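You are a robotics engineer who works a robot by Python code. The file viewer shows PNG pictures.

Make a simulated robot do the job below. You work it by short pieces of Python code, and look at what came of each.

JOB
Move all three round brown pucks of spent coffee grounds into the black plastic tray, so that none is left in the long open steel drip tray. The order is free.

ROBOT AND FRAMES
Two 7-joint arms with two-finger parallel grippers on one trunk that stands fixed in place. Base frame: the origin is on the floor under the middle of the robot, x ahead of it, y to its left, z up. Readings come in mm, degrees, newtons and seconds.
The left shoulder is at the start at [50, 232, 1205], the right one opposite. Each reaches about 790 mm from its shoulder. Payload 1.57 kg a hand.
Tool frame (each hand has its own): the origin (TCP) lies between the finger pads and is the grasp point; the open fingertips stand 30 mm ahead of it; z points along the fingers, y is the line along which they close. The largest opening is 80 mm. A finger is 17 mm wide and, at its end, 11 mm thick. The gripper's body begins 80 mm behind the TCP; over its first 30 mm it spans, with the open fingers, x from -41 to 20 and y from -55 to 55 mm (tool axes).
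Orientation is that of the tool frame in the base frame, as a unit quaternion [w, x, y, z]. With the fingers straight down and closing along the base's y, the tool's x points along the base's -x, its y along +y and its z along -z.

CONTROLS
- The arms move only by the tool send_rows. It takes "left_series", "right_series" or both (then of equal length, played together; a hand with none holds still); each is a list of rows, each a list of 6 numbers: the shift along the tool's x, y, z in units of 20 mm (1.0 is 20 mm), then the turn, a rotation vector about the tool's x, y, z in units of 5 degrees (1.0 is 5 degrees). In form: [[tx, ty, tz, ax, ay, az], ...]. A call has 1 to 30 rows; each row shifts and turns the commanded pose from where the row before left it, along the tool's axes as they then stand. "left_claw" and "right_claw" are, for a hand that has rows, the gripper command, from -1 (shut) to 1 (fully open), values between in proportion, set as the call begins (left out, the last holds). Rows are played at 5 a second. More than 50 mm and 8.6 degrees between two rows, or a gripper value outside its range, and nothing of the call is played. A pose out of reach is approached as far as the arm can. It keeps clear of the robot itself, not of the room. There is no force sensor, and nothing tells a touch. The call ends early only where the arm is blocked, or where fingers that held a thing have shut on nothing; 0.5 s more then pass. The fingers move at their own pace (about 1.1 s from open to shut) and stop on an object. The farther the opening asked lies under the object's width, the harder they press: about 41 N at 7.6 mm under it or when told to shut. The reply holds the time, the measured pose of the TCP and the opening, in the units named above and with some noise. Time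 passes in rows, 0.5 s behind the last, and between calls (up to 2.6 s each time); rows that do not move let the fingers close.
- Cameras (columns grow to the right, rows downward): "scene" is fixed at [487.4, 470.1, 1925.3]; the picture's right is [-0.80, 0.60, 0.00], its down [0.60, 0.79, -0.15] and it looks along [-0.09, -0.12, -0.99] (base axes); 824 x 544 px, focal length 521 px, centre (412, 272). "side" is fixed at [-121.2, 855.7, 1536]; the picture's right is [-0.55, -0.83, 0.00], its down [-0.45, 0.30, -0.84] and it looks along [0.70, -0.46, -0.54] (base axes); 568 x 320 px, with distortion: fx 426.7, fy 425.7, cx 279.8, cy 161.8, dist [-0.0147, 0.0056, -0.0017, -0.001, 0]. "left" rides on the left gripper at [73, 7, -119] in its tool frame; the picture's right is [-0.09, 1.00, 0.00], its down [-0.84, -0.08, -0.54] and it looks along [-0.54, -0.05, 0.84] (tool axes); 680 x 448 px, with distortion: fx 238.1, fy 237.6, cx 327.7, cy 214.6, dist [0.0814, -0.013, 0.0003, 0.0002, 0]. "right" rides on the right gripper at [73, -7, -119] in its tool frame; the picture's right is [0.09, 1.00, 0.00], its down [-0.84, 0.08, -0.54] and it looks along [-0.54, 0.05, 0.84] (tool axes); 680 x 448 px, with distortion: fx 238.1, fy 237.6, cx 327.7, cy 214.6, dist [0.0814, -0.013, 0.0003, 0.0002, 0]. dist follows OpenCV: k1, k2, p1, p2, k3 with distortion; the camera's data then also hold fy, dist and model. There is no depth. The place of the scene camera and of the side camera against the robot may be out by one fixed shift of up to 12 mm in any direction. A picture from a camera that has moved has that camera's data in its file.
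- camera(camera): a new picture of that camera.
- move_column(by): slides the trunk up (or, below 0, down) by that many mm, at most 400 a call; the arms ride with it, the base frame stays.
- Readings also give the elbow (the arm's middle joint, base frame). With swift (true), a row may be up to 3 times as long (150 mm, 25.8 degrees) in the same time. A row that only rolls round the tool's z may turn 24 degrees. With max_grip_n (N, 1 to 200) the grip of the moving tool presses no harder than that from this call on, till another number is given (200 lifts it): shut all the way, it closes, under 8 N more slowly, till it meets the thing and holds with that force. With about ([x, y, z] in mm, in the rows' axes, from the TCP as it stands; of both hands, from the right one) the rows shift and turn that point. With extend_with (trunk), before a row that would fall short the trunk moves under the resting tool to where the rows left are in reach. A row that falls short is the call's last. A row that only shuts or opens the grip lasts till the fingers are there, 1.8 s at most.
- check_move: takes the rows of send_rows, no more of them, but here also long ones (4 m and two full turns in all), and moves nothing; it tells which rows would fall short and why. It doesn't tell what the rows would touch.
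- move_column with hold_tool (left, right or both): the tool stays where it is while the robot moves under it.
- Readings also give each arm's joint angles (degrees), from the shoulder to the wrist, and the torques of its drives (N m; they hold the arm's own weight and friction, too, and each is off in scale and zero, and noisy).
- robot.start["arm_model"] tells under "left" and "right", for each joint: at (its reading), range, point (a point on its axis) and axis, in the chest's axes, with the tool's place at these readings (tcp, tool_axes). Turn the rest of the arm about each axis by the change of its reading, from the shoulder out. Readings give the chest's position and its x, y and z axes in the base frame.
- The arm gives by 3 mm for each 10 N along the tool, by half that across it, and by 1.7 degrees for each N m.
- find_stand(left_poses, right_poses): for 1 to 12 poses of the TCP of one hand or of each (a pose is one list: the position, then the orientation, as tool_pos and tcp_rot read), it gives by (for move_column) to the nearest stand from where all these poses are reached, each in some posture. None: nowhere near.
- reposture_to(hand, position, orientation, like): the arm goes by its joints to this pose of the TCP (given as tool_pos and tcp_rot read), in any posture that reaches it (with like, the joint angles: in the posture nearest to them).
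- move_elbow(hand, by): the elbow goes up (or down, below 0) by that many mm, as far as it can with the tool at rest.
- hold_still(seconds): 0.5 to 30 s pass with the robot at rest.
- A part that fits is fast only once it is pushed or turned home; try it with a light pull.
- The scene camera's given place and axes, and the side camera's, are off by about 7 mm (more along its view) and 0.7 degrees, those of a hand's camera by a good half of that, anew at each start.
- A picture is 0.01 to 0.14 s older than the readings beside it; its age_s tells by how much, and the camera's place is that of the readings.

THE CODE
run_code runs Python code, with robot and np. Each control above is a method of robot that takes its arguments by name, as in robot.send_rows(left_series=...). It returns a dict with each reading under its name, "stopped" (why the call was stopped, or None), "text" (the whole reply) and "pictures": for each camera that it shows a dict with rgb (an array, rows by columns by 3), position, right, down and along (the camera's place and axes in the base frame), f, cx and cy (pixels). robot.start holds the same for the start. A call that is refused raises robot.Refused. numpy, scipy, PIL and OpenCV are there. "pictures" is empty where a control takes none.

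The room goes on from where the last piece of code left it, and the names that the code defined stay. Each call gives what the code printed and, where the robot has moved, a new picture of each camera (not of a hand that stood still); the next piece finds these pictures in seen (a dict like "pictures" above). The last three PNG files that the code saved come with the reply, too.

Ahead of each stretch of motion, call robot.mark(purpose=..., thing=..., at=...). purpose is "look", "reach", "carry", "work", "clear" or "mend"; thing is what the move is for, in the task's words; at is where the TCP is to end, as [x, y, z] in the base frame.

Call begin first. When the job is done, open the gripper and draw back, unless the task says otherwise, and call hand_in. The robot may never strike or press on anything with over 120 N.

Request:
begin()

```text
The code runs in /workdir/runs/start0.
t: 0.0
left_tool_pos: [261.1, 317.5, 1240.7]
left_tcp_rot: [0.0, 0.001, 1.0, 0.0]
left_opening: 80.1
left_joint angles: [9.6, 121.0, 28.2, 117.6, -43.4, 104.3, -140.8]
left_joint torques: [2.76, 8.25, 2.78, -4.11, -0.08, 0.04, 0.07]
left_elbow: [42.5, 476.8, 1365.6]
right_tool_pos: [343.8, 47.3, 1239.1]
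right_tcp_rot: [0.0, -0.001, 1.0, 0.0]
right_opening: 80.0
right_joint angles: [117.7, 1.0, -74.4, 78.9, -64.4, 109.2, -93.8]
right_joint torques: [11.58, 3.5, 2.89, -3.05, 0.09, -0.05, 0.02]
right_elbow: [310.2, -217.7, 1349.3]
trunk travel left (down, up): [-374.0, 69.0]
chest position: [0.5, 0.2, 1205.4]
chest axes: [[1.0, 0.0, 0.0], [0.0, 1.0, 0.0], [0.0, 0.0, 1.0]]
at 0 s; pictures: scene, right, left, side
```

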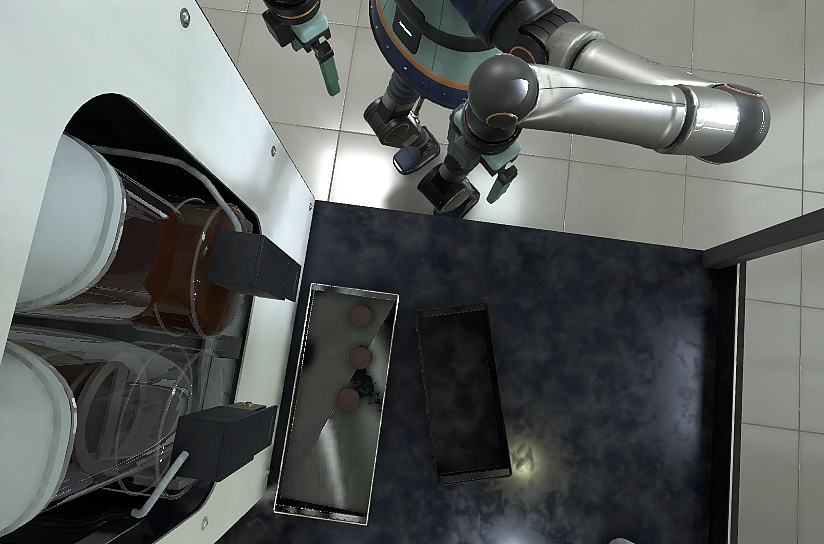

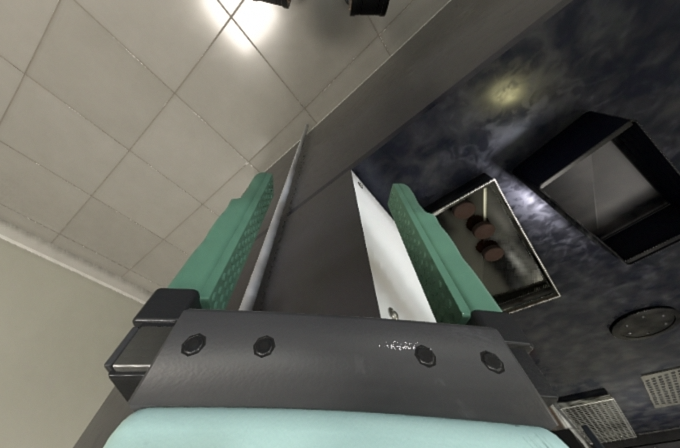

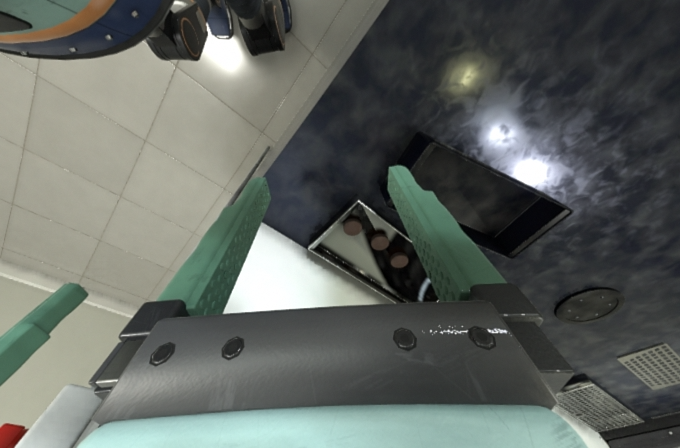

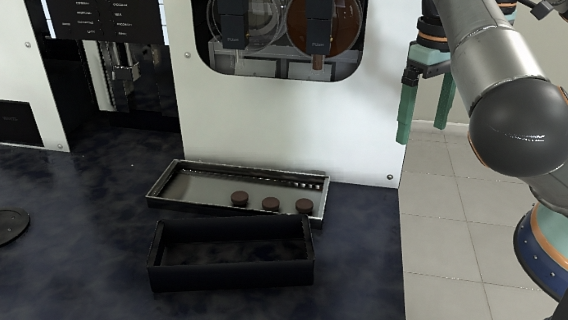

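```python
import cv2
from PIL import Image
S=robot.start
print(S.keys())
for k,p in S['pictures'].items():
    print(k,{a:(b if a!='rgb' else b.shape) for a,b in p.items()})
print(S['arm_model'])
def crop(p,x0,y0,x1,y1,s,name,gam=1.0):
    im=p['rgb'][y0:y1,x0:x1]
    im=(255*(im/255.)**gam).astype(np.uint8)
    im=cv2.resize(im,None,fx=s,fy=s,interpolation=cv2.INTER_CUBIC)
    Image.fromarray(im).save(name)
P=S['pictures']
crop(P['scene'],250,260,550,544,4,'a.png',0.6)
crop(P['side'],120,140,360,310,5,'b.png',0.6)
crop(P['left'],290,110,590,320,4,'c.png',0.6)
```

```text
dict_keys(['stopped', 'text', 't', 'left_tool_pos', 'left_tcp_rot', 'left_opening', 'left_joint angles', 'left_joint torques', 'left_elbow', 'right_tool_pos', 'right_tcp_rot', 'right_opening', 'right_joint angles', 'right_joint torques', 'right_elbow', 'trunk travel left (down, up)', 'chest position', 'chest axes', 'pictures', 'arm_model'])
scene {'position': array([ 487.4,  470.1, 1925.3]), 'right': array([-0.7981,  0.6025,  0.    ]), 'down': array([ 0.5955,  0.7889, -0.1514]), 'along': array([-0.0912, -0.1208, -0.9885]), 'f': 520.9, 'cx': 412.0, 'cy': 272.0, 'age_s': 0.069, 'rgb': (544, 824, 3)}
right {'position': array([ 269.8,   39.7, 1359.5]), 'right': array([-9.130e-02,  9.958e-01,  3.000e-04]), 'down': array([0.8365, 0.0766, 0.5426]), 'along': array([ 0.5403,  0.0498, -0.84  ]), 'f': 238.1, 'cx': 327.7, 'cy': 214.6, 'fy': 237.6, 'dist': array([ 0.0814, -0.013 ,  0.0003,  0.0002,  0.    ]), 'model': 'radial', 'age_s': 0.042, 'rgb': (448, 680, 3)}
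left {'position': array([ 187.8,  326.8, 1359.2]), 'right': array([ 9.110e-02,  9.959e-01, -7.000e-04]), 'down': array([ 0.8368, -0.0763,  0.5422]), 'along': array([ 0.5399, -0.05  , -0.8402]), 'f': 238.1, 'cx': 327.7, 'cy': 214.6, 'fy': 237.6, 'dist': array([ 0.0814, -0.013 ,  0.0003,  0.0002,  0.    ]), 'model': 'radial', 'age_s': 0.024, 'rgb': (448, 680, 3)}
side {'position': array([-121.2,  855.7, 1536. ]), 'right': array([-0.5538, -0.8327,  0.    ]), 'down': array([-0.4527,  0.3011, -0.8393]), 'along': array([ 0.6988, -0.4648, -0.5437]), 'f': 426.7, 'cx': 279.8, 'cy': 161.8, 'fy': 425.7, 'dist': array([-0.0147,  0.0056, -0.0017, -0.001 ,  0.    ]), 'model': 'radial', 'age_s': 0.086, 'rgb': (320, 568, 3)}
{'left': {'at': [9.59, 121.04, 28.2, 117.61, -43.37, 104.35, -140.77], 'range': [[-66.0, 170.0], [-23.0, 147.0], [-147.0, 147.0], [2.0, 144.0], [-164.0, 164.0], [-115.0, 115.0], [-172.0, 172.0]], 'point': [[50.0, 167.7, 0.0], [50.0, 232.1, 0.0], [42.4, 307.8, 44.9], [40.7, 479.6, 160.6], [115.0, 436.6, 197.4], [260.4, 317.8, 245.5], [260.4, 317.7, 190.5]], 'axis': [[0.0, -1.0, 0.0], [0.986, 0.0, 0.1666], [0.0859, -0.8568, -0.5084], [0.5918, 0.4544, -0.6658], [-0.75, 0.613, -0.2483], [0.633, 0.7741, -0.0008], [0.0001, 0.001, 1.0]], 'slides': [False, False, False, False, False, False, False], 'tcp': [260.4, 317.6, 35.5], 'tool_axes': [[-1.0, 0.0007, 0.0001], [0.0007, 1.0, -0.001], [-0.0001, -0.001, -1.0]]}, 'right': {'at': [117.67, 1.03, -74.4, 78.95, -64.36, 109.24, -93.8], 'range': [[-66.0, 170.0], [-23.0, 147.0], [-147.0, 147.0], [2.0, 144.0], [-164.0, 164.0], [-115.0, 115.0], [-172.0, 172.0]], 'point': [[50.0, -167.7, 0.0], [50.0, -232.1, 0.0], [128.2, -233.7, 41.0], [308.6, -218.1, 141.7], [332.1, -136.3, 180.0], [344.1, 46.2, 244.1], [344.2, 46.3, 189.1]], 'axis':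 [[0.0, -1.0, 0.0], [0.4644, 0.0, -0.8856], [0.8855, -0.018, 0.4643], [-0.4516, -0.2688, 0.8508], [0.0623, 0.9417, 0.3306], [-0.9978, 0.0661, -0.0002], [0.0002, 0.0012, -1.0]], 'slides': [False, False, False, False, False, False, False], 'tcp': [344.2, 46.5, 34.1], 'tool_axes': [[-1.0, -0.0001, -0.0002], [-0.0001, 1.0, 0.0012], [0.0002, 0.0012, -1.0]]}}
at 0 s; pictures: a.png, b.png, c.png
```

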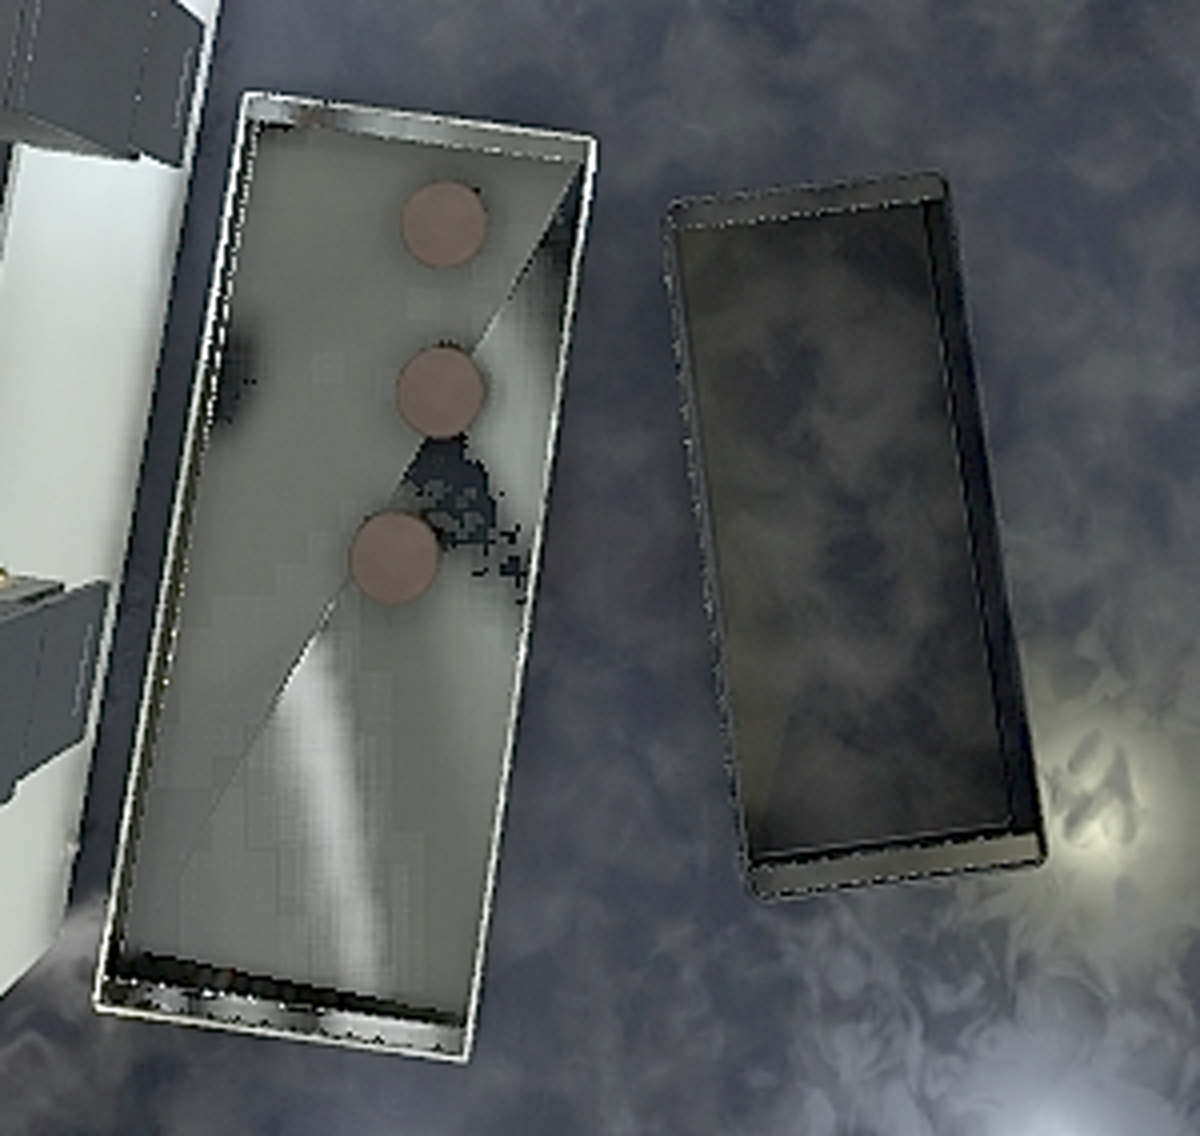

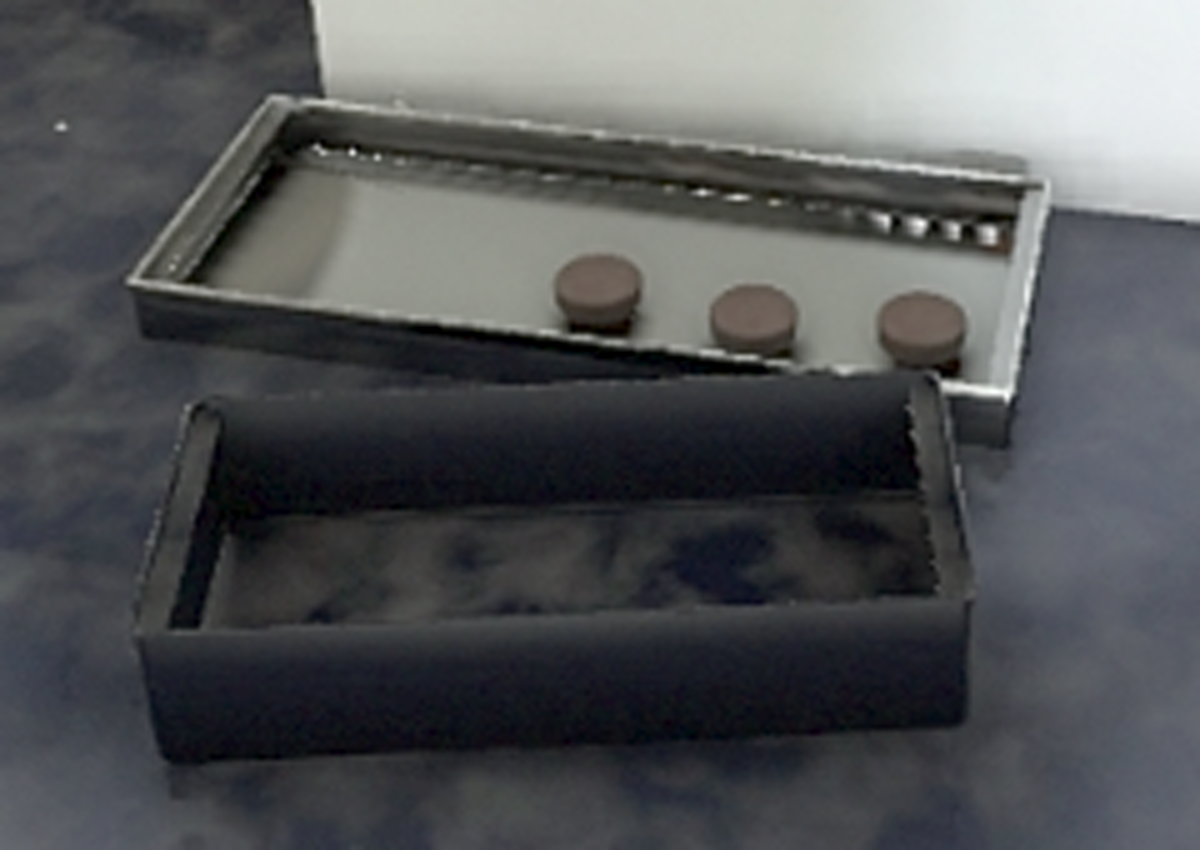

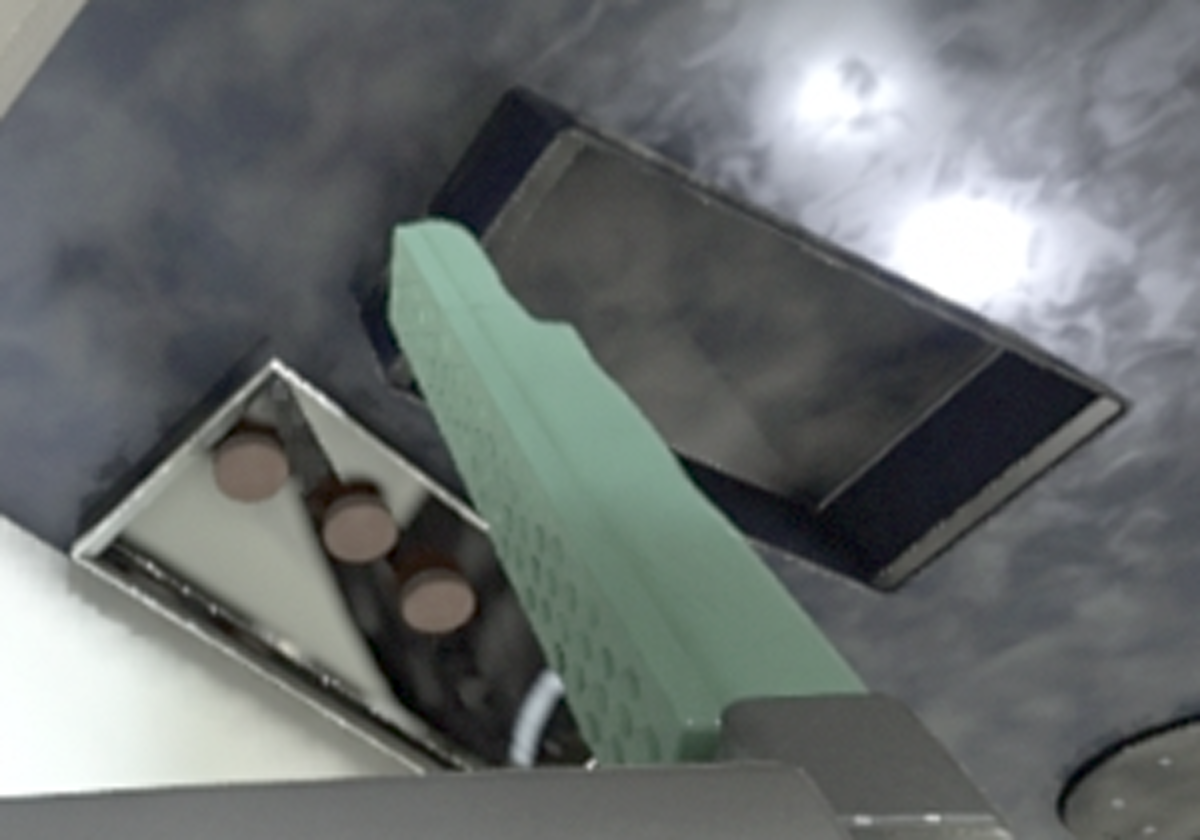

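```python
def ray(p,u,v):
    K=np.array([[p['f'],0,p['cx']],[0,p.get('fy',p['f']),p['cy']],[0,0,1]])
    d=np.array(p.get('dist',np.zeros(5)),float)
    q=cv2.undistortPointsIter(np.array([[[u,v]]],float),K,d,None,None,(cv2.TERM_CRITERIA_COUNT|cv2.TERM_CRITERIA_EPS,100,1e-9))[0,0]
    r=q[0]*p['right']+q[1]*p['down']+p['along']
    return np.array(p['position'],float),r/np.linalg.norm(r)
def proj(p,X):
    X=np.atleast_2d(X)-p['position']
    c=np.stack([X@p['right'],X@p['down'],X@p['along']],1)
    K=np.array([[p['f'],0,p['cx']],[0,p.get('fy',p['f']),p['cy']],[0,0,1]])
    d=np.array(p.get('dist',np.zeros(5)),float)
    return cv2.projectPoints(c,np.zeros(3),np.zeros(3),K,d)[0][:,0]
def tri(obs):
    A=np.zeros((3,3));b=np.zeros(3);R=[]
    for p,u,v in obs:
        o,r=ray(p,u,v);M=np.eye(3)-np.outer(r,r);A+=M;b+=M@o;R.append((o,M))
    X=np.linalg.solve(A,b)
    return X.round(1),[round(float(np.linalg.norm(M@(X-o))),1) for o,M in R]
def onz(p,u,v,z):
    o,r=ray(p,u,v);return o+r*(z-o[2])/r[2]
sc=lambda X,Y:(P['scene'],250+(X+.5)/4-.5,260+(Y+.5)/4-.5)
si=lambda X,Y:(P['side'],120+(X+.5)/5-.5,140+(Y+.5)/5-.5)
le=lambda X,Y:(P['left'],290+(X+.5)/4-.5,110+(Y+.5)/4-.5)
pts={'p1':[sc(444,224),si(922,317),le(251,469)],
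'p2':[sc(441,391),si(754,311),le(360,532)],
'p3':[sc(394,557),si(598,280),le(438,604)],
'st_nl':[sc(596,141),si(1010,396),le(274,362)],
'st_nr':[sc(247,95),si(1048,182),le(74,555)],
'st_fl':[sc(466,1060),si(128,283)],
'st_fr':[sc(97,1006),si(273,98)],
'b_nl':[sc(945,172),si(972,597),le(517,88)],
'b_nr':[sc(667,205),si(935,371)],
'b_fl':[sc(1047,862),si(136,635),le(1128,404)],
'b_fr':[sc(755,900),si(193,403),le(882,590)],
}
for k,o in pts.items(): print(k,tri(o),tri(o[:2]))
crop(P['right'],420,100,680,330,4,'c.png',0.6)
crop(P['scene'],0,100,412,544,2.5,'a.png',0.7)
crop(P['side'],150,0,450,230,4,'b.png',0.7)
```

```text
p1 (array([527. , 353.9, 889.4]), [2.1, 2.4, 3.0]) (array([526.8, 352.5, 885.9]), [1.1, 1.1])
p2 (array([576.7, 419.5, 891.8]), [2.6, 4.5, 5.4]) (array([576.5, 417.9, 885.6]), [1.1, 1.1])
p3 (array([641.2, 470.5, 892.1]), [3.1, 5.1, 5.9]) (array([642. , 468.6, 884.3]), [1.2, 1.2])
st_nl (array([443. , 367.8, 906.3]), [2.1, 3.1, 4.0]) (array([442.1, 366.3, 902.4]), [0.8, 0.8])
st_nr (array([567.2, 244. , 906.1]), [1.8, 4.2, 5.5]) (array([566.1, 243.5, 901.5]), [0.5, 0.5])
st_fl (array([745.7, 671.5, 902.2]), [0.3, 0.3]) (array([745.7, 671.5, 902.2]), [0.3, 0.3])
st_fr (array([868.6, 548.7, 900.4]), [0.5, 0.5]) (array([868.6, 548.7, 900.4]), [0.5, 0.5])
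b_nl (array([317.6, 478.2, 934.5]), [3.3, 9.5, 11.6]) (array([321.5, 482. , 943.7]), [1.3, 1.3])
b_nr (array([435.5, 415.1, 944.3]), [1.0, 1.0]) (array([435.5, 415.1, 944.3]), [1.0, 1.0])
b_fl (array([475.6, 753.5, 953.3]), [3.6, 5.1, 5.8]) (array([477. , 752.8, 944.6]), [0.2, 0.2])
b_fr (array([591.5, 688. , 950. ]), [2.8, 4.4, 5.1]) (array([592.1, 687.7, 943.6]), [1.1, 1.1])
at 0 s; pictures: c.png, a.png, b.png
```

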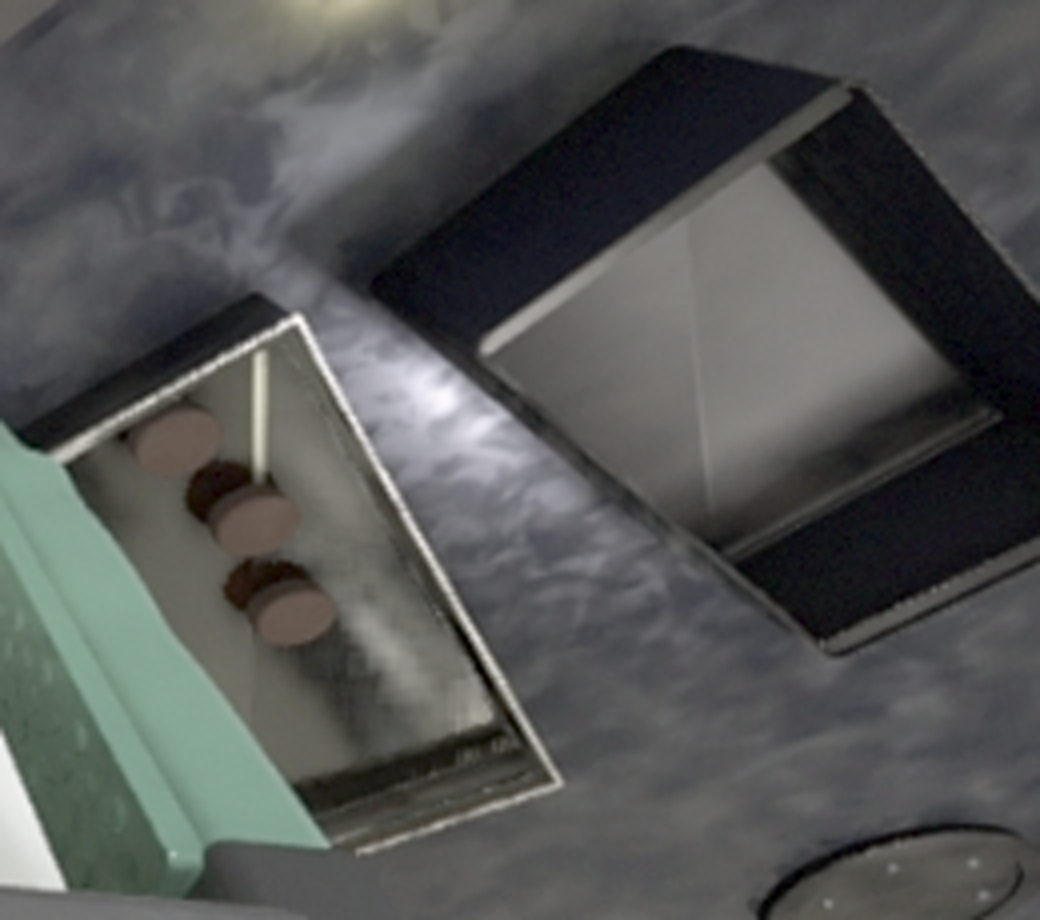

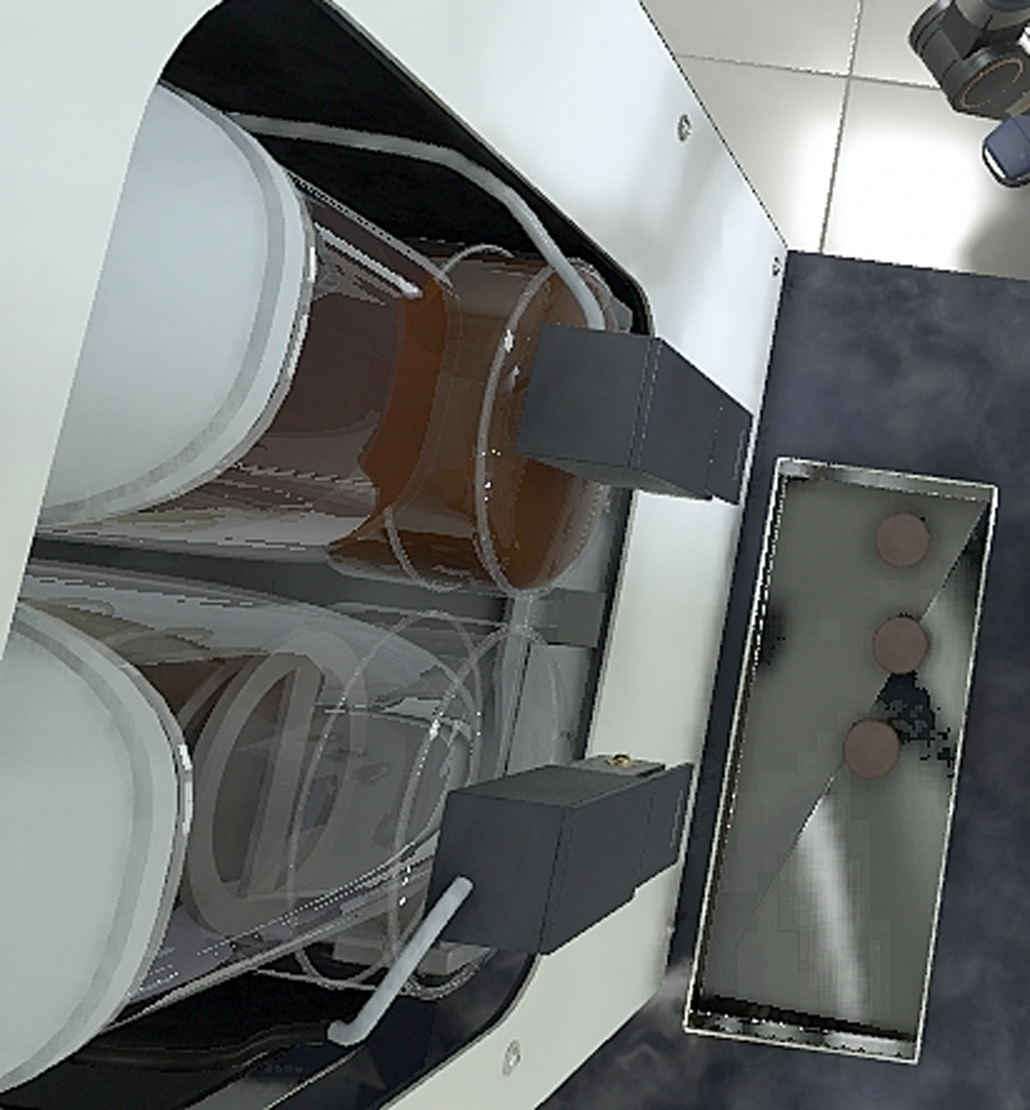

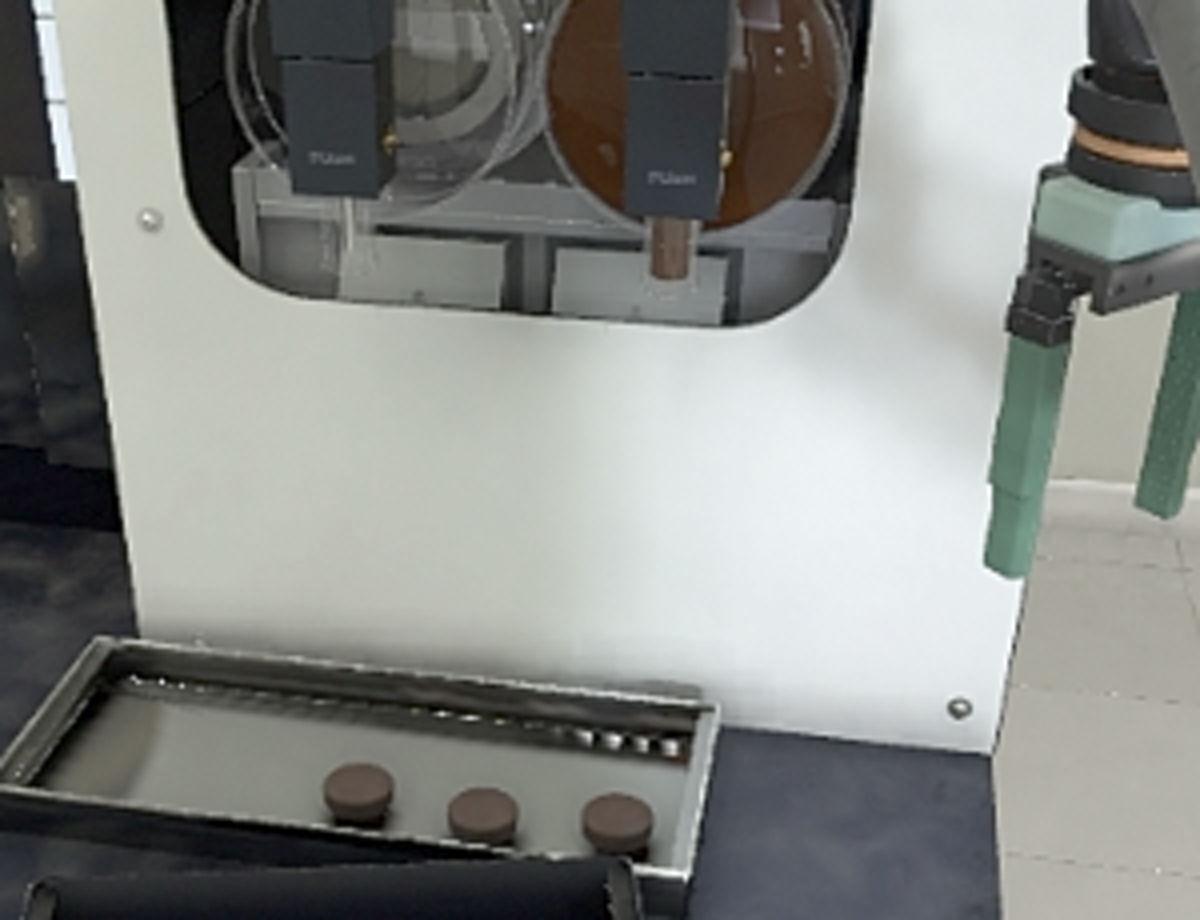

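```python
ri=lambda X,Y:(P['right'],420+(X+.5)/4-.5,100+(Y+.5)/4-.5)
sc2=lambda X,Y:(P['scene'],0+(X+.5)/2.5-.5,100+(Y+.5)/2.5-.5)
si2=lambda X,Y:(P['side'],150+(X+.5)/4-.5,0+(Y+.5)/4-.5)
pts['p1'].append(ri(178,447));pts['p2'].append(ri(258,526));pts['p3'].append(ri(297,618))
pts['st_nl'].append(ri(298,319));pts['st_fl'].append(ri(560,782))
pts['b_nl']=pts['b_nl'][:2]+[ri(855,82)];pts['b_nr'].append(ri(474,348));pts['b_fr'].append(ri(828,657))
pts['corner']=[sc2(788,250),si2(994,752),(P['right'],351.5,170)]
pts['tap1_bl']=[sc2(738,503),si2(625,216)]
pts['tap1_br']=[sc2(752,416),si2(718,220)]
pts['tap2_br']=[sc2(692,765),si2(380,197)]
pts['screw']=[sc2(776,265),si2(959,707)]
pts['st_nl_b']=[si(1007,445),ri(257,293)]
pts['b_nl_b']=[si(965,722),ri(675,45),le(517,88)]
for k,o in pts.items(): print(k,tri(o),tri(o[:2]), tri(o[-2:]))
print('diam',86/4/520.9*1025, 88/4/520.9*1015)
crop(P['side'],225,180,325,225,12,'b.png',0.7)
crop(P['left'],335,205,420,280,12,'c.png',0.7)
```

```text
p1 (array([523.4, 358. , 900.2]), [5.2, 7.6, 3.4, 8.7]) (array([526.8, 352.5, 885.9]), [1.1, 1.1]) (array([515.9, 354.5, 915.9]), [3.9, 3.9])
p2 (array([572.5, 422.5, 901.4]), [5.1, 8.8, 4.1, 7.8]) (array([576.5, 417.9, 885.6]), [1.1, 1.1]) (array([563.2, 416.5, 918.7]), [1.8, 1.8])
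p3 (array([636.3, 472.9, 902. ]), [5.9, 9.7, 3.8, 8.6]) (array([642. , 468.6, 884.3]), [1.2, 1.2]) (array([625. , 465.6, 919.8]), [2.3, 2.3])
st_nl (array([439.6, 371.8, 917.3]), [5.3, 8.1, 4.0, 8.3]) (array([442.1, 366.3, 902.4]), [0.8, 0.8]) (array([433.5, 367.1, 935. ]), [2.3, 2.3])
st_nr (array([567.2, 244. , 906.1]), [1.8, 4.2, 5.5]) (array([566.1, 243.5, 901.5]), [0.5, 0.5]) (array([574.6, 240.5, 899.5]), [4.2, 4.2])
st_fl (array([737.1, 673.4, 919.7]), [6.9, 9.0, 8.6]) (array([745.7, 671.5, 902.2]), [0.3, 0.3]) (array([733. , 676.3, 921.3]), [7.8, 7.8])
st_fr (array([868.6, 548.7, 900.4]), [0.5, 0.5]) (array([868.6, 548.7, 900.4]), [0.5, 0.5]) (array([868.6, 548.7, 900.4]), [0.5, 0.5])
b_nl (array([318.7, 487.8, 959.3]), [8.4, 7.0, 7.5]) (array([321.5, 482. , 943.7]), [1.3, 1.3]) (array([315. , 493.8, 960.6]), [4.7, 4.7])
b_nr (array([432. , 421.2, 958.2]), [7.1, 6.8, 6.9]) (array([435.5, 415.1, 944.3]), [1.0, 1.0]) (array([429. , 425.9, 958.9]), [5.2, 5.2])
b_fl (array([475.6, 753.5, 953.3]), [3.6, 5.1, 5.8]) (array([477. , 752.8, 944.6]), [0.2, 0.2]) (array([474. , 755. , 954.8]), [5.1, 5.1])
b_fr (array([588.5, 688.1, 957.2]), [4.6, 8.2, 3.2, 7.6]) (array([592.1, 687.7, 943.6]), [1.1, 1.1]) (array([579.6, 675.1, 972. ]), [2.3, 2.3])
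corner (array([458.2, 103.6, 878.2]), [4.5, 5.6, 5.6]) (array([459.7,  95.4, 868.3]), [0.5, 0.5]) (array([456. , 106.6, 879.2]), [4.9, 4.9])
tap1_bl (array([ 571.8,  326.5, 1242. ]), [2.4, 2.4]) (array([ 571.8,  326.5, 1242. ]), [2.4, 2.4]) (array([ 571.8,  326.5, 1242. ]), [2.4, 2.4])
tap1_br (array([ 538.7,  292.4, 1242.9]), [1.5, 1.5]) (array([ 538.7,  292.4, 1242.9]), [1.5, 1.5]) (array([ 538.7,  292.4, 1242.9]), [1.5, 1.5])
tap2_br (array([ 666.6,  421. , 1243.1]), [0.8, 0.8]) (array([ 666.6,  421. , 1243.1]), [0.8, 0.8]) (array([ 666.6,  421. , 1243.1]), [0.8, 0.8])
screw (array([477. , 113.5, 901.9]), [1.7, 1.7]) (array([477. , 113.5, 901.9]), [1.7, 1.7]) (array([477. , 113.5, 901.9]), [1.7, 1.7])
st_nl_b (array([437.3, 376.2, 886.2]), [5.1, 5.1]) (array([437.3, 376.2, 886.2]), [5.1, 5.1]) (array([437.3, 376.2, 886.2]), [5.1, 5.1])
b_nl_b (array([316.7, 490.1, 889.9]), [4.5, 4.2, 4.1]) (array([314.8, 492.6, 890.7]), [3.5, 3.5]) (array([316.1, 482.5, 903.3]), [0.6, 0.6])
diam 42.306584757151086 42.86811288155116
at 0 s; pictures: b.png, c.png
```

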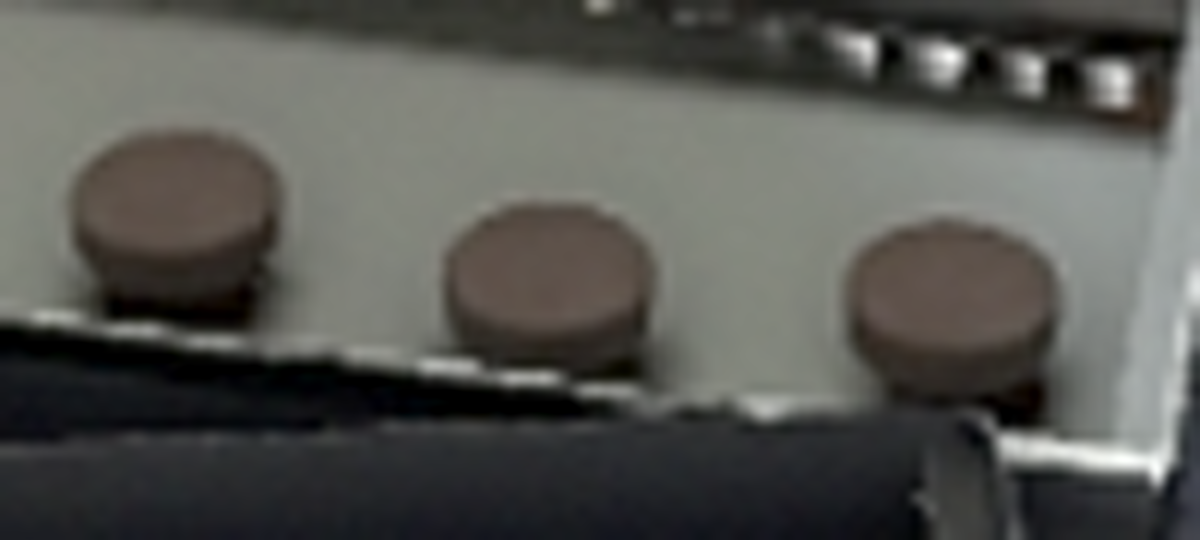

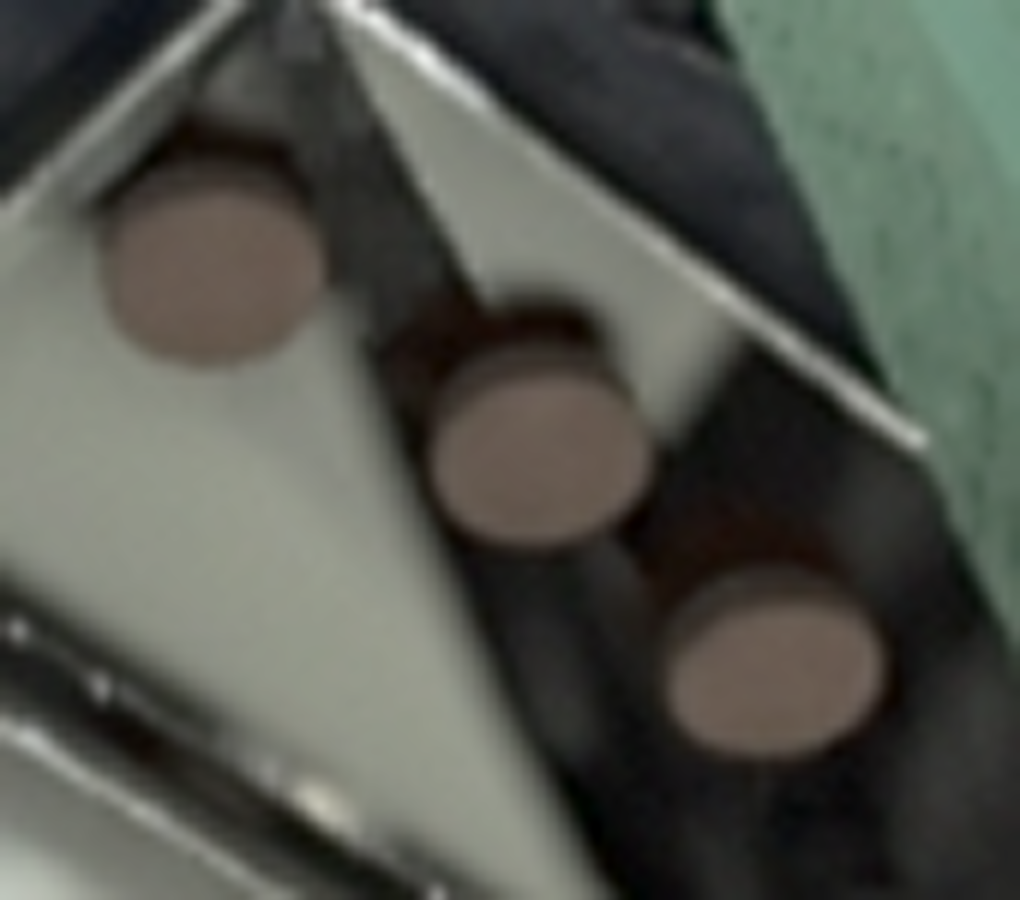

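```python
from scipy.spatial.transform import Rotation as Rot, Slerp
def q2R(q): return Rot.from_quat([q[1],q[2],q[3],q[0]]).as_matrix()
def R2q(R):
    q=Rot.from_matrix(R).as_quat();return [q[3],q[0],q[1],q[2]]
R0=np.diag([-1.,1,-1])
def ori(yaw,tilt): return Rot.from_euler('z',yaw,degrees=True).as_matrix()@Rot.from_euler('y',-tilt,degrees=True).as_matrix()@R0
print(ori(25,25).round(2))
def avgpic(cam,n=6):
    rs=[robot.camera(camera=cam) for i in range(n)]
    ps=[r['pictures'][cam] for r in rs]
    p=dict(ps[0]);p['rgb']=np.mean([q['rgb'] for q in ps],0).round().astype(np.uint8)
    for k in ['position','right','down','along']: p[k]=np.mean([q[k] for q in ps],0)
    return p,rs
L0,rs=avgpic('left')
print(rs[0]['text']);print([r['pictures']['left']['position'] for r in rs])
Rl=q2R(S['left_tcp_rot']);tl=np.array(S['left_tool_pos'])
print('cam in tool',Rl.T@(L0['position']-tl),Rl.T@L0['right'],Rl.T@L0['down'],Rl.T@L0['along'])
def overlay(p,box,s,name,polys,gam=0.7):
    x0,y0,x1,y1=box
    im=p['rgb'][y0:y1,x0:x1];im=(255*(im/255.)**gam).astype(np.uint8)
    im=cv2.resize(im,None,fx=s,fy=s,interpolation=cv2.INTER_CUBIC)
    for X in polys:
        uv=(proj(p,X)-[x0,y0]+.5)*s-.5
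        cv2.polylines(im,[(uv*16).astype(np.int32)],False,(255,0,0),1,cv2.LINE_AA,4)
    Image.fromarray(im).save(name)
def fing(t,R,op):
    return [t+np.array([[8.5,s*op/2,-60],[8.5,s*op/2,30],[-8.5,s*op/2,30],[-8.5,s*op/2,-60]])@R.T for s in(-1,1)]+[t+np.array([[8.5,s*op/2,30],[8.5,s*(op/2+11),30],[8.5,s*(op/2+11),10]])@R.T for s in(-1,1)]
overlay(L0,(200,140,460,270),6,'a.png',fing(tl,Rl,80))
crop(P['scene'],420,40,560,230,6,'b.png',0.7)
crop(P['side'],380,0,568,160,6,'c.png',0.7)
for pos,y,t in [([520,355,912],25,0),([520,355,912],25,10),([568,417,912],25,10),([568,417,912],25,15),([627,466,912],25,20),([627,466,912],25,25),([480,632,912],50,20),([480,632,912],50,25),([452,580,912],50,15)]:
    print(pos,y,t,robot.find_stand(left_poses=[pos+R2q(ori(y,t))])['text'])
```

```text
[[-0.82 -0.42  0.38]
 [-0.38  0.91  0.18]
 [-0.42  0.   -0.91]]
taken
[array([ 187.8,  326.8, 1359.2]), array([ 187.8,  326.8, 1359.2]), array([ 187.8,  326.8, 1359.2]), array([ 187.8,  326.8, 1359.2]), array([ 187.8,  326.8, 1359.2]), array([ 187.8,  326.8, 1359.2])]
cam in tool [  73.31845338    9.15338155 -118.5       ] [-8.91080198e-02  9.96080208e-01  7.00000000e-04] [-0.83695093 -0.07462625 -0.5422    ] [-0.53999892 -0.0489201   0.8402    ]
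[520, 355, 912] 25 0 by: -100.0
[520, 355, 912] 25 10 by: 0.0
[568, 417, 912] 25 10 by: -100.0
[568, 417, 912] 25 15 by: -100.0
[627, 466, 912] 25 20 by: -100.0
[627, 466, 912] 25 25 by: -100.0
[480, 632, 912] 50 20 by: -100.0
[480, 632, 912] 50 25 by: -100.0
[452, 580, 912] 50 15 by: -100.0
at 0 s; pictures: scene, side, a.png, b.png, c.png
```

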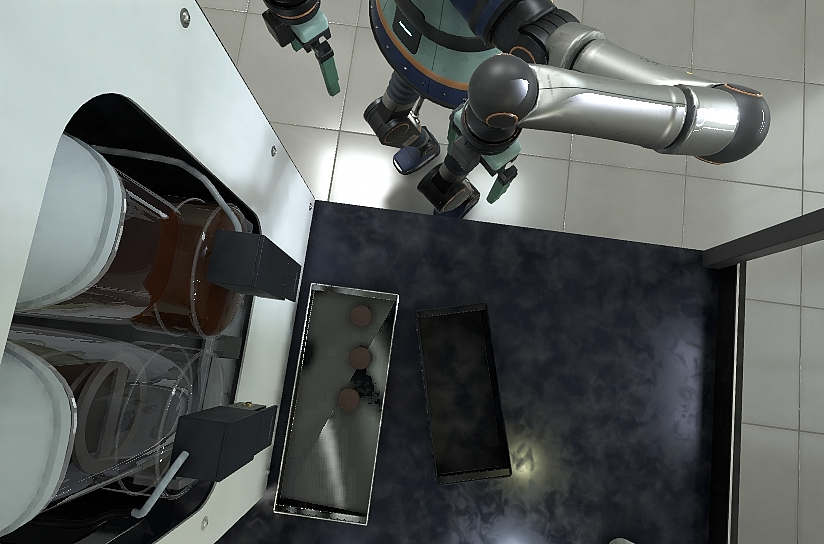

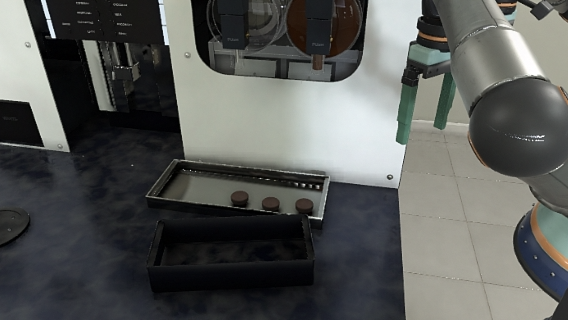

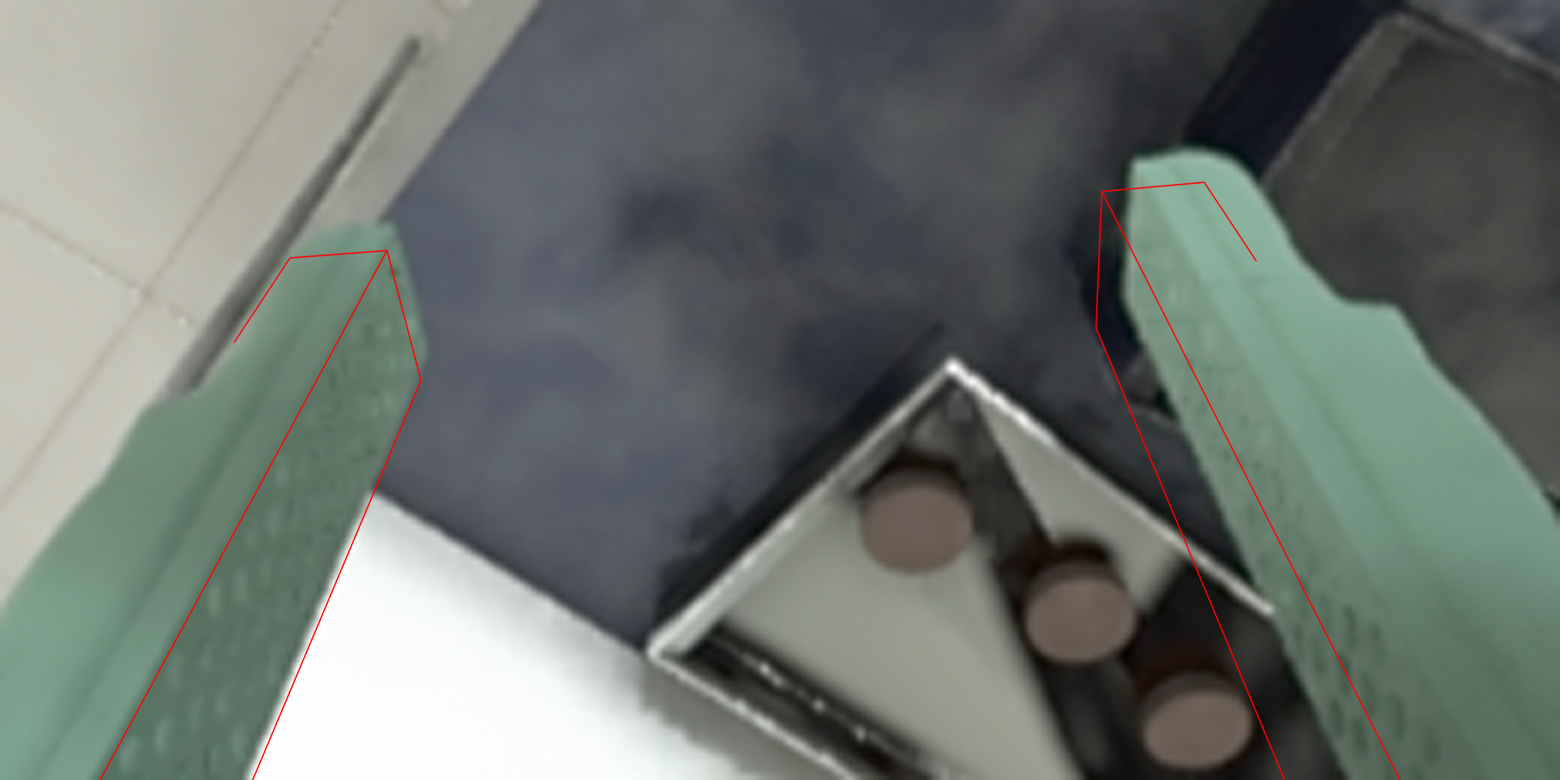

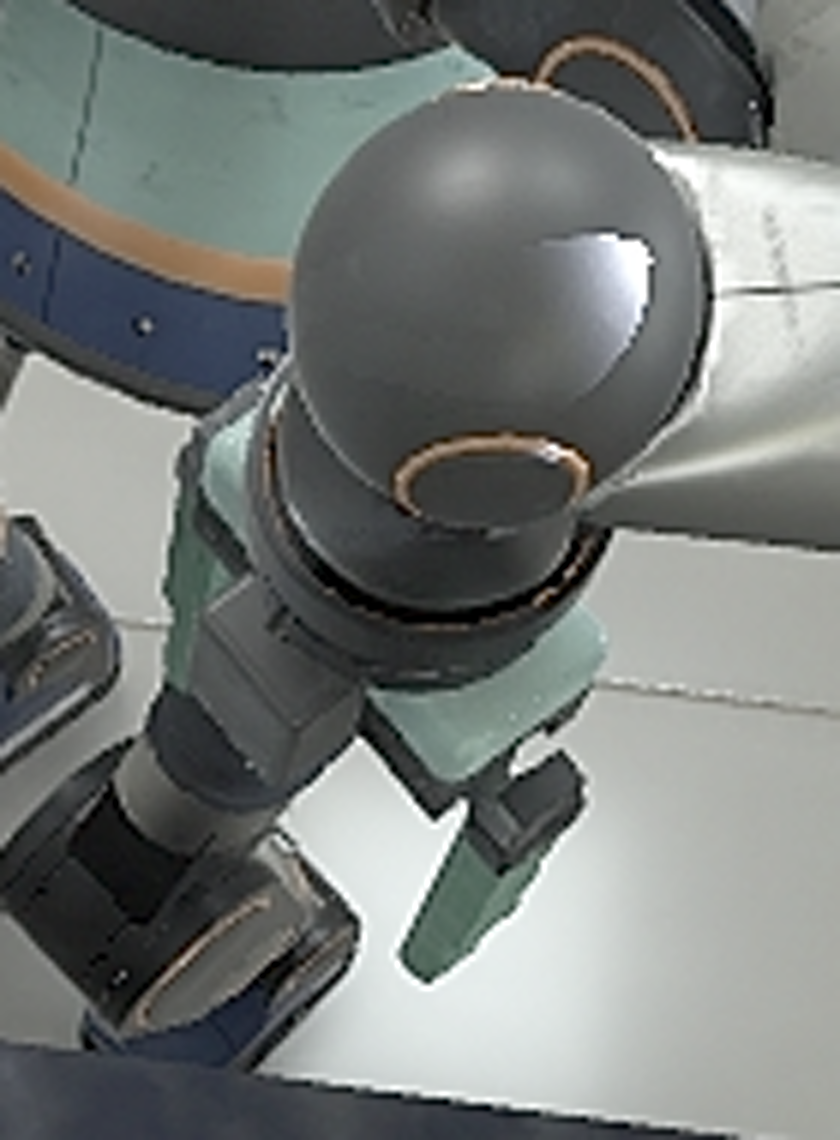

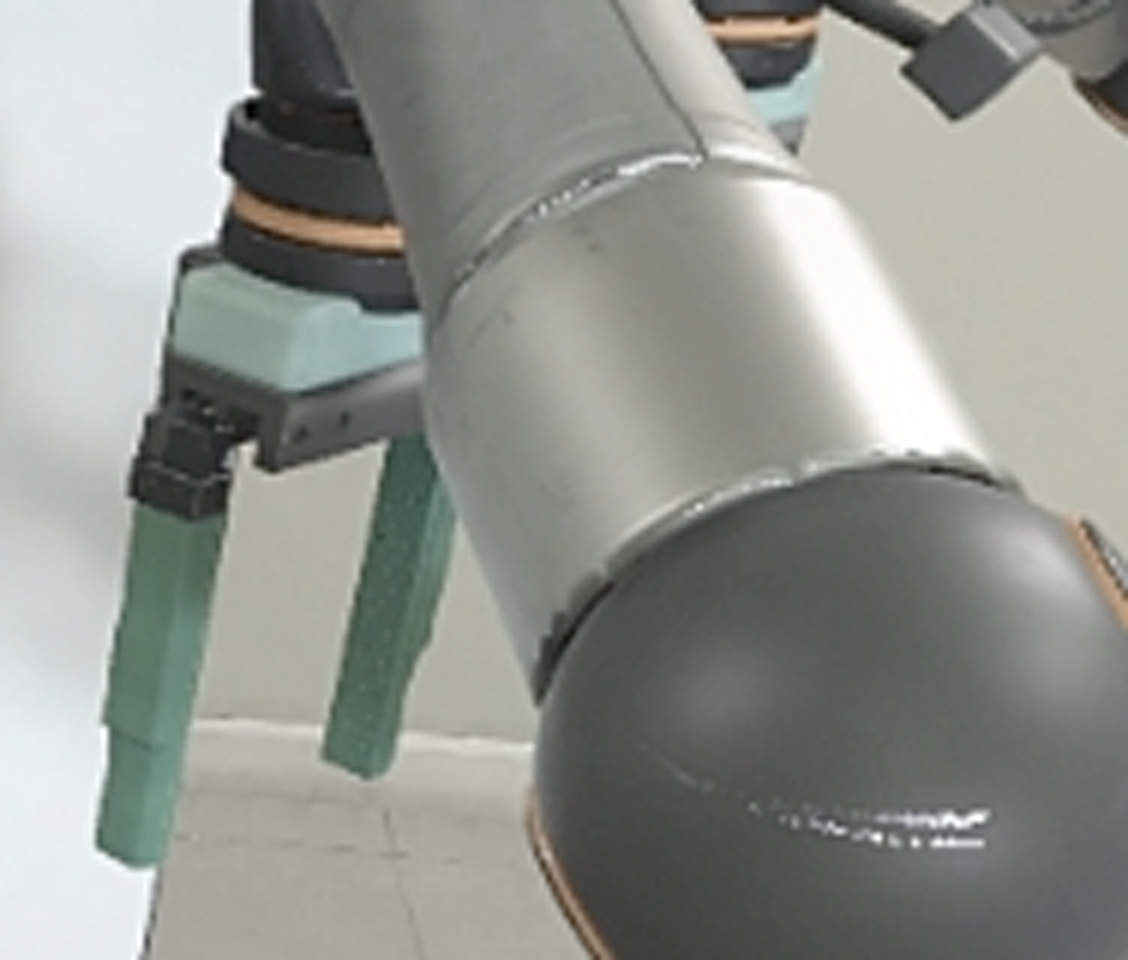

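```python
from scipy.optimize import least_squares
cmd_t=np.array([260.5,317.6,1240.7]);cmd_R=R0.copy()
def rows_for(poses,t=None,R=None):
    t=cmd_t if t is None else t;R=cmd_R if R is None else R
    out=[]
    for t2,R2 in poses:
        t2=np.array(t2,float)
        out.append([float(v) for v in np.r_[R.T@(t2-t)/20,Rot.from_matrix(R.T@R2).as_rotvec(degrees=True)/5]])
        t,R=t2,R2
    return out
for pos,y,t in [([520,355,915],30,0),([520,355,915],30,10),([568,417,915],30,10),([568,417,915],30,15),([627,466,915],25,20),([627,466,915],25,25),([480,632,915],50,20),([452,580,915],50,15)]:
    print(pos,y,t,robot.check_move(left_series=rows_for([(np.array(pos)+[-30,0,100],ori(y,t)),(pos,ori(y,t))]))['text'])

# bundle adjustment
def adj(p,d):
    M=np.stack([p['right'],p['down'],p['along']],1)
    q=dict(p);q['position']=p['position']+M@d[:3]
    M2=M@Rot.from_rotvec(d[3:],degrees=True).as_matrix()
    q['right'],q['down'],q['along']=M2.T
    return q
for k in P: P[k]['name']=k
L0['name']='left'
cams=['scene','side','left','right']
Rr=q2R(S['right_tcp_rot']);tr=np.array(S['right_tool_pos'])
lf=lambda X,Y:(L0,200+(X+.5)/6-.5,140+(Y+.5)/6-.5)
known=[(lf(392,222),tl+Rl@[8.5,-40,30]),(lf(428,352),tl+Rl@[-8.5,-40,30]),(lf(1131,160),tl+Rl@[8.5,40,30]),(lf(1124,297),tl+Rl@[-8.5,40,30]),
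 ((P['scene'],420+502/6-.4,40+300/6-.4),np.array([260.9,318,1450.9]))]
overlay(P['right'],(200,140,460,270),6,'a.png',fing(tr,Rr,80))
overlay(P['side'],(380,60,480,160),8,'b.png',fing(tr,Rr,80))
overlay(P['scene'],(300,40,540,220),6,'c.png',fing(tr,Rr,80)+fing(tl,Rl,80))
```

```text
[520, 355, 915] 30 0 every row is in reach
[520, 355, 915] 30 10 every row is in reach
[568, 417, 915] 30 10 left hand would fall short: row 2 (row 2: joint 1, 2 at its end (1 is at the shoulder); short by 18.0 mm and 0.0 degrees; another posture of the arm reaches the last pose; with extend_with the robot looks for a place from which the rows are in reach)
[568, 417, 915] 30 15 left hand would fall short: row 2 (row 2: joint 1, 2 at its end (1 is at the shoulder); short by 4.0 mm and 0.0 degrees; another posture of the arm reaches the last pose; with extend_with the robot looks for a place from which the rows are in reach)
[627, 466, 915] 25 20 left hand would fall short: row 2 (row 2: joint 1, 2 at its end (1 is at the shoulder); short by 62.0 mm and 0.0 degrees; another posture of the arm reaches the last pose; with extend_with the robot looks for a place from which the rows are in reach)
[627, 466, 915] 25 25 left hand would fall short: row 2 (row 2: joint 1, 2 at its end (1 is at the shoulder); short by 46.0 mm and 0.0 degrees; another posture of the arm reaches the last pose; with extend_with the robot looks for a place from which the rows are in reach)
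[480, 632, 915] 50 20 every row is in reach
[452, 580, 915] 50 15 every row is in reach
at 0 s; pictures: scene, side, a.png, b.png, c.png
```

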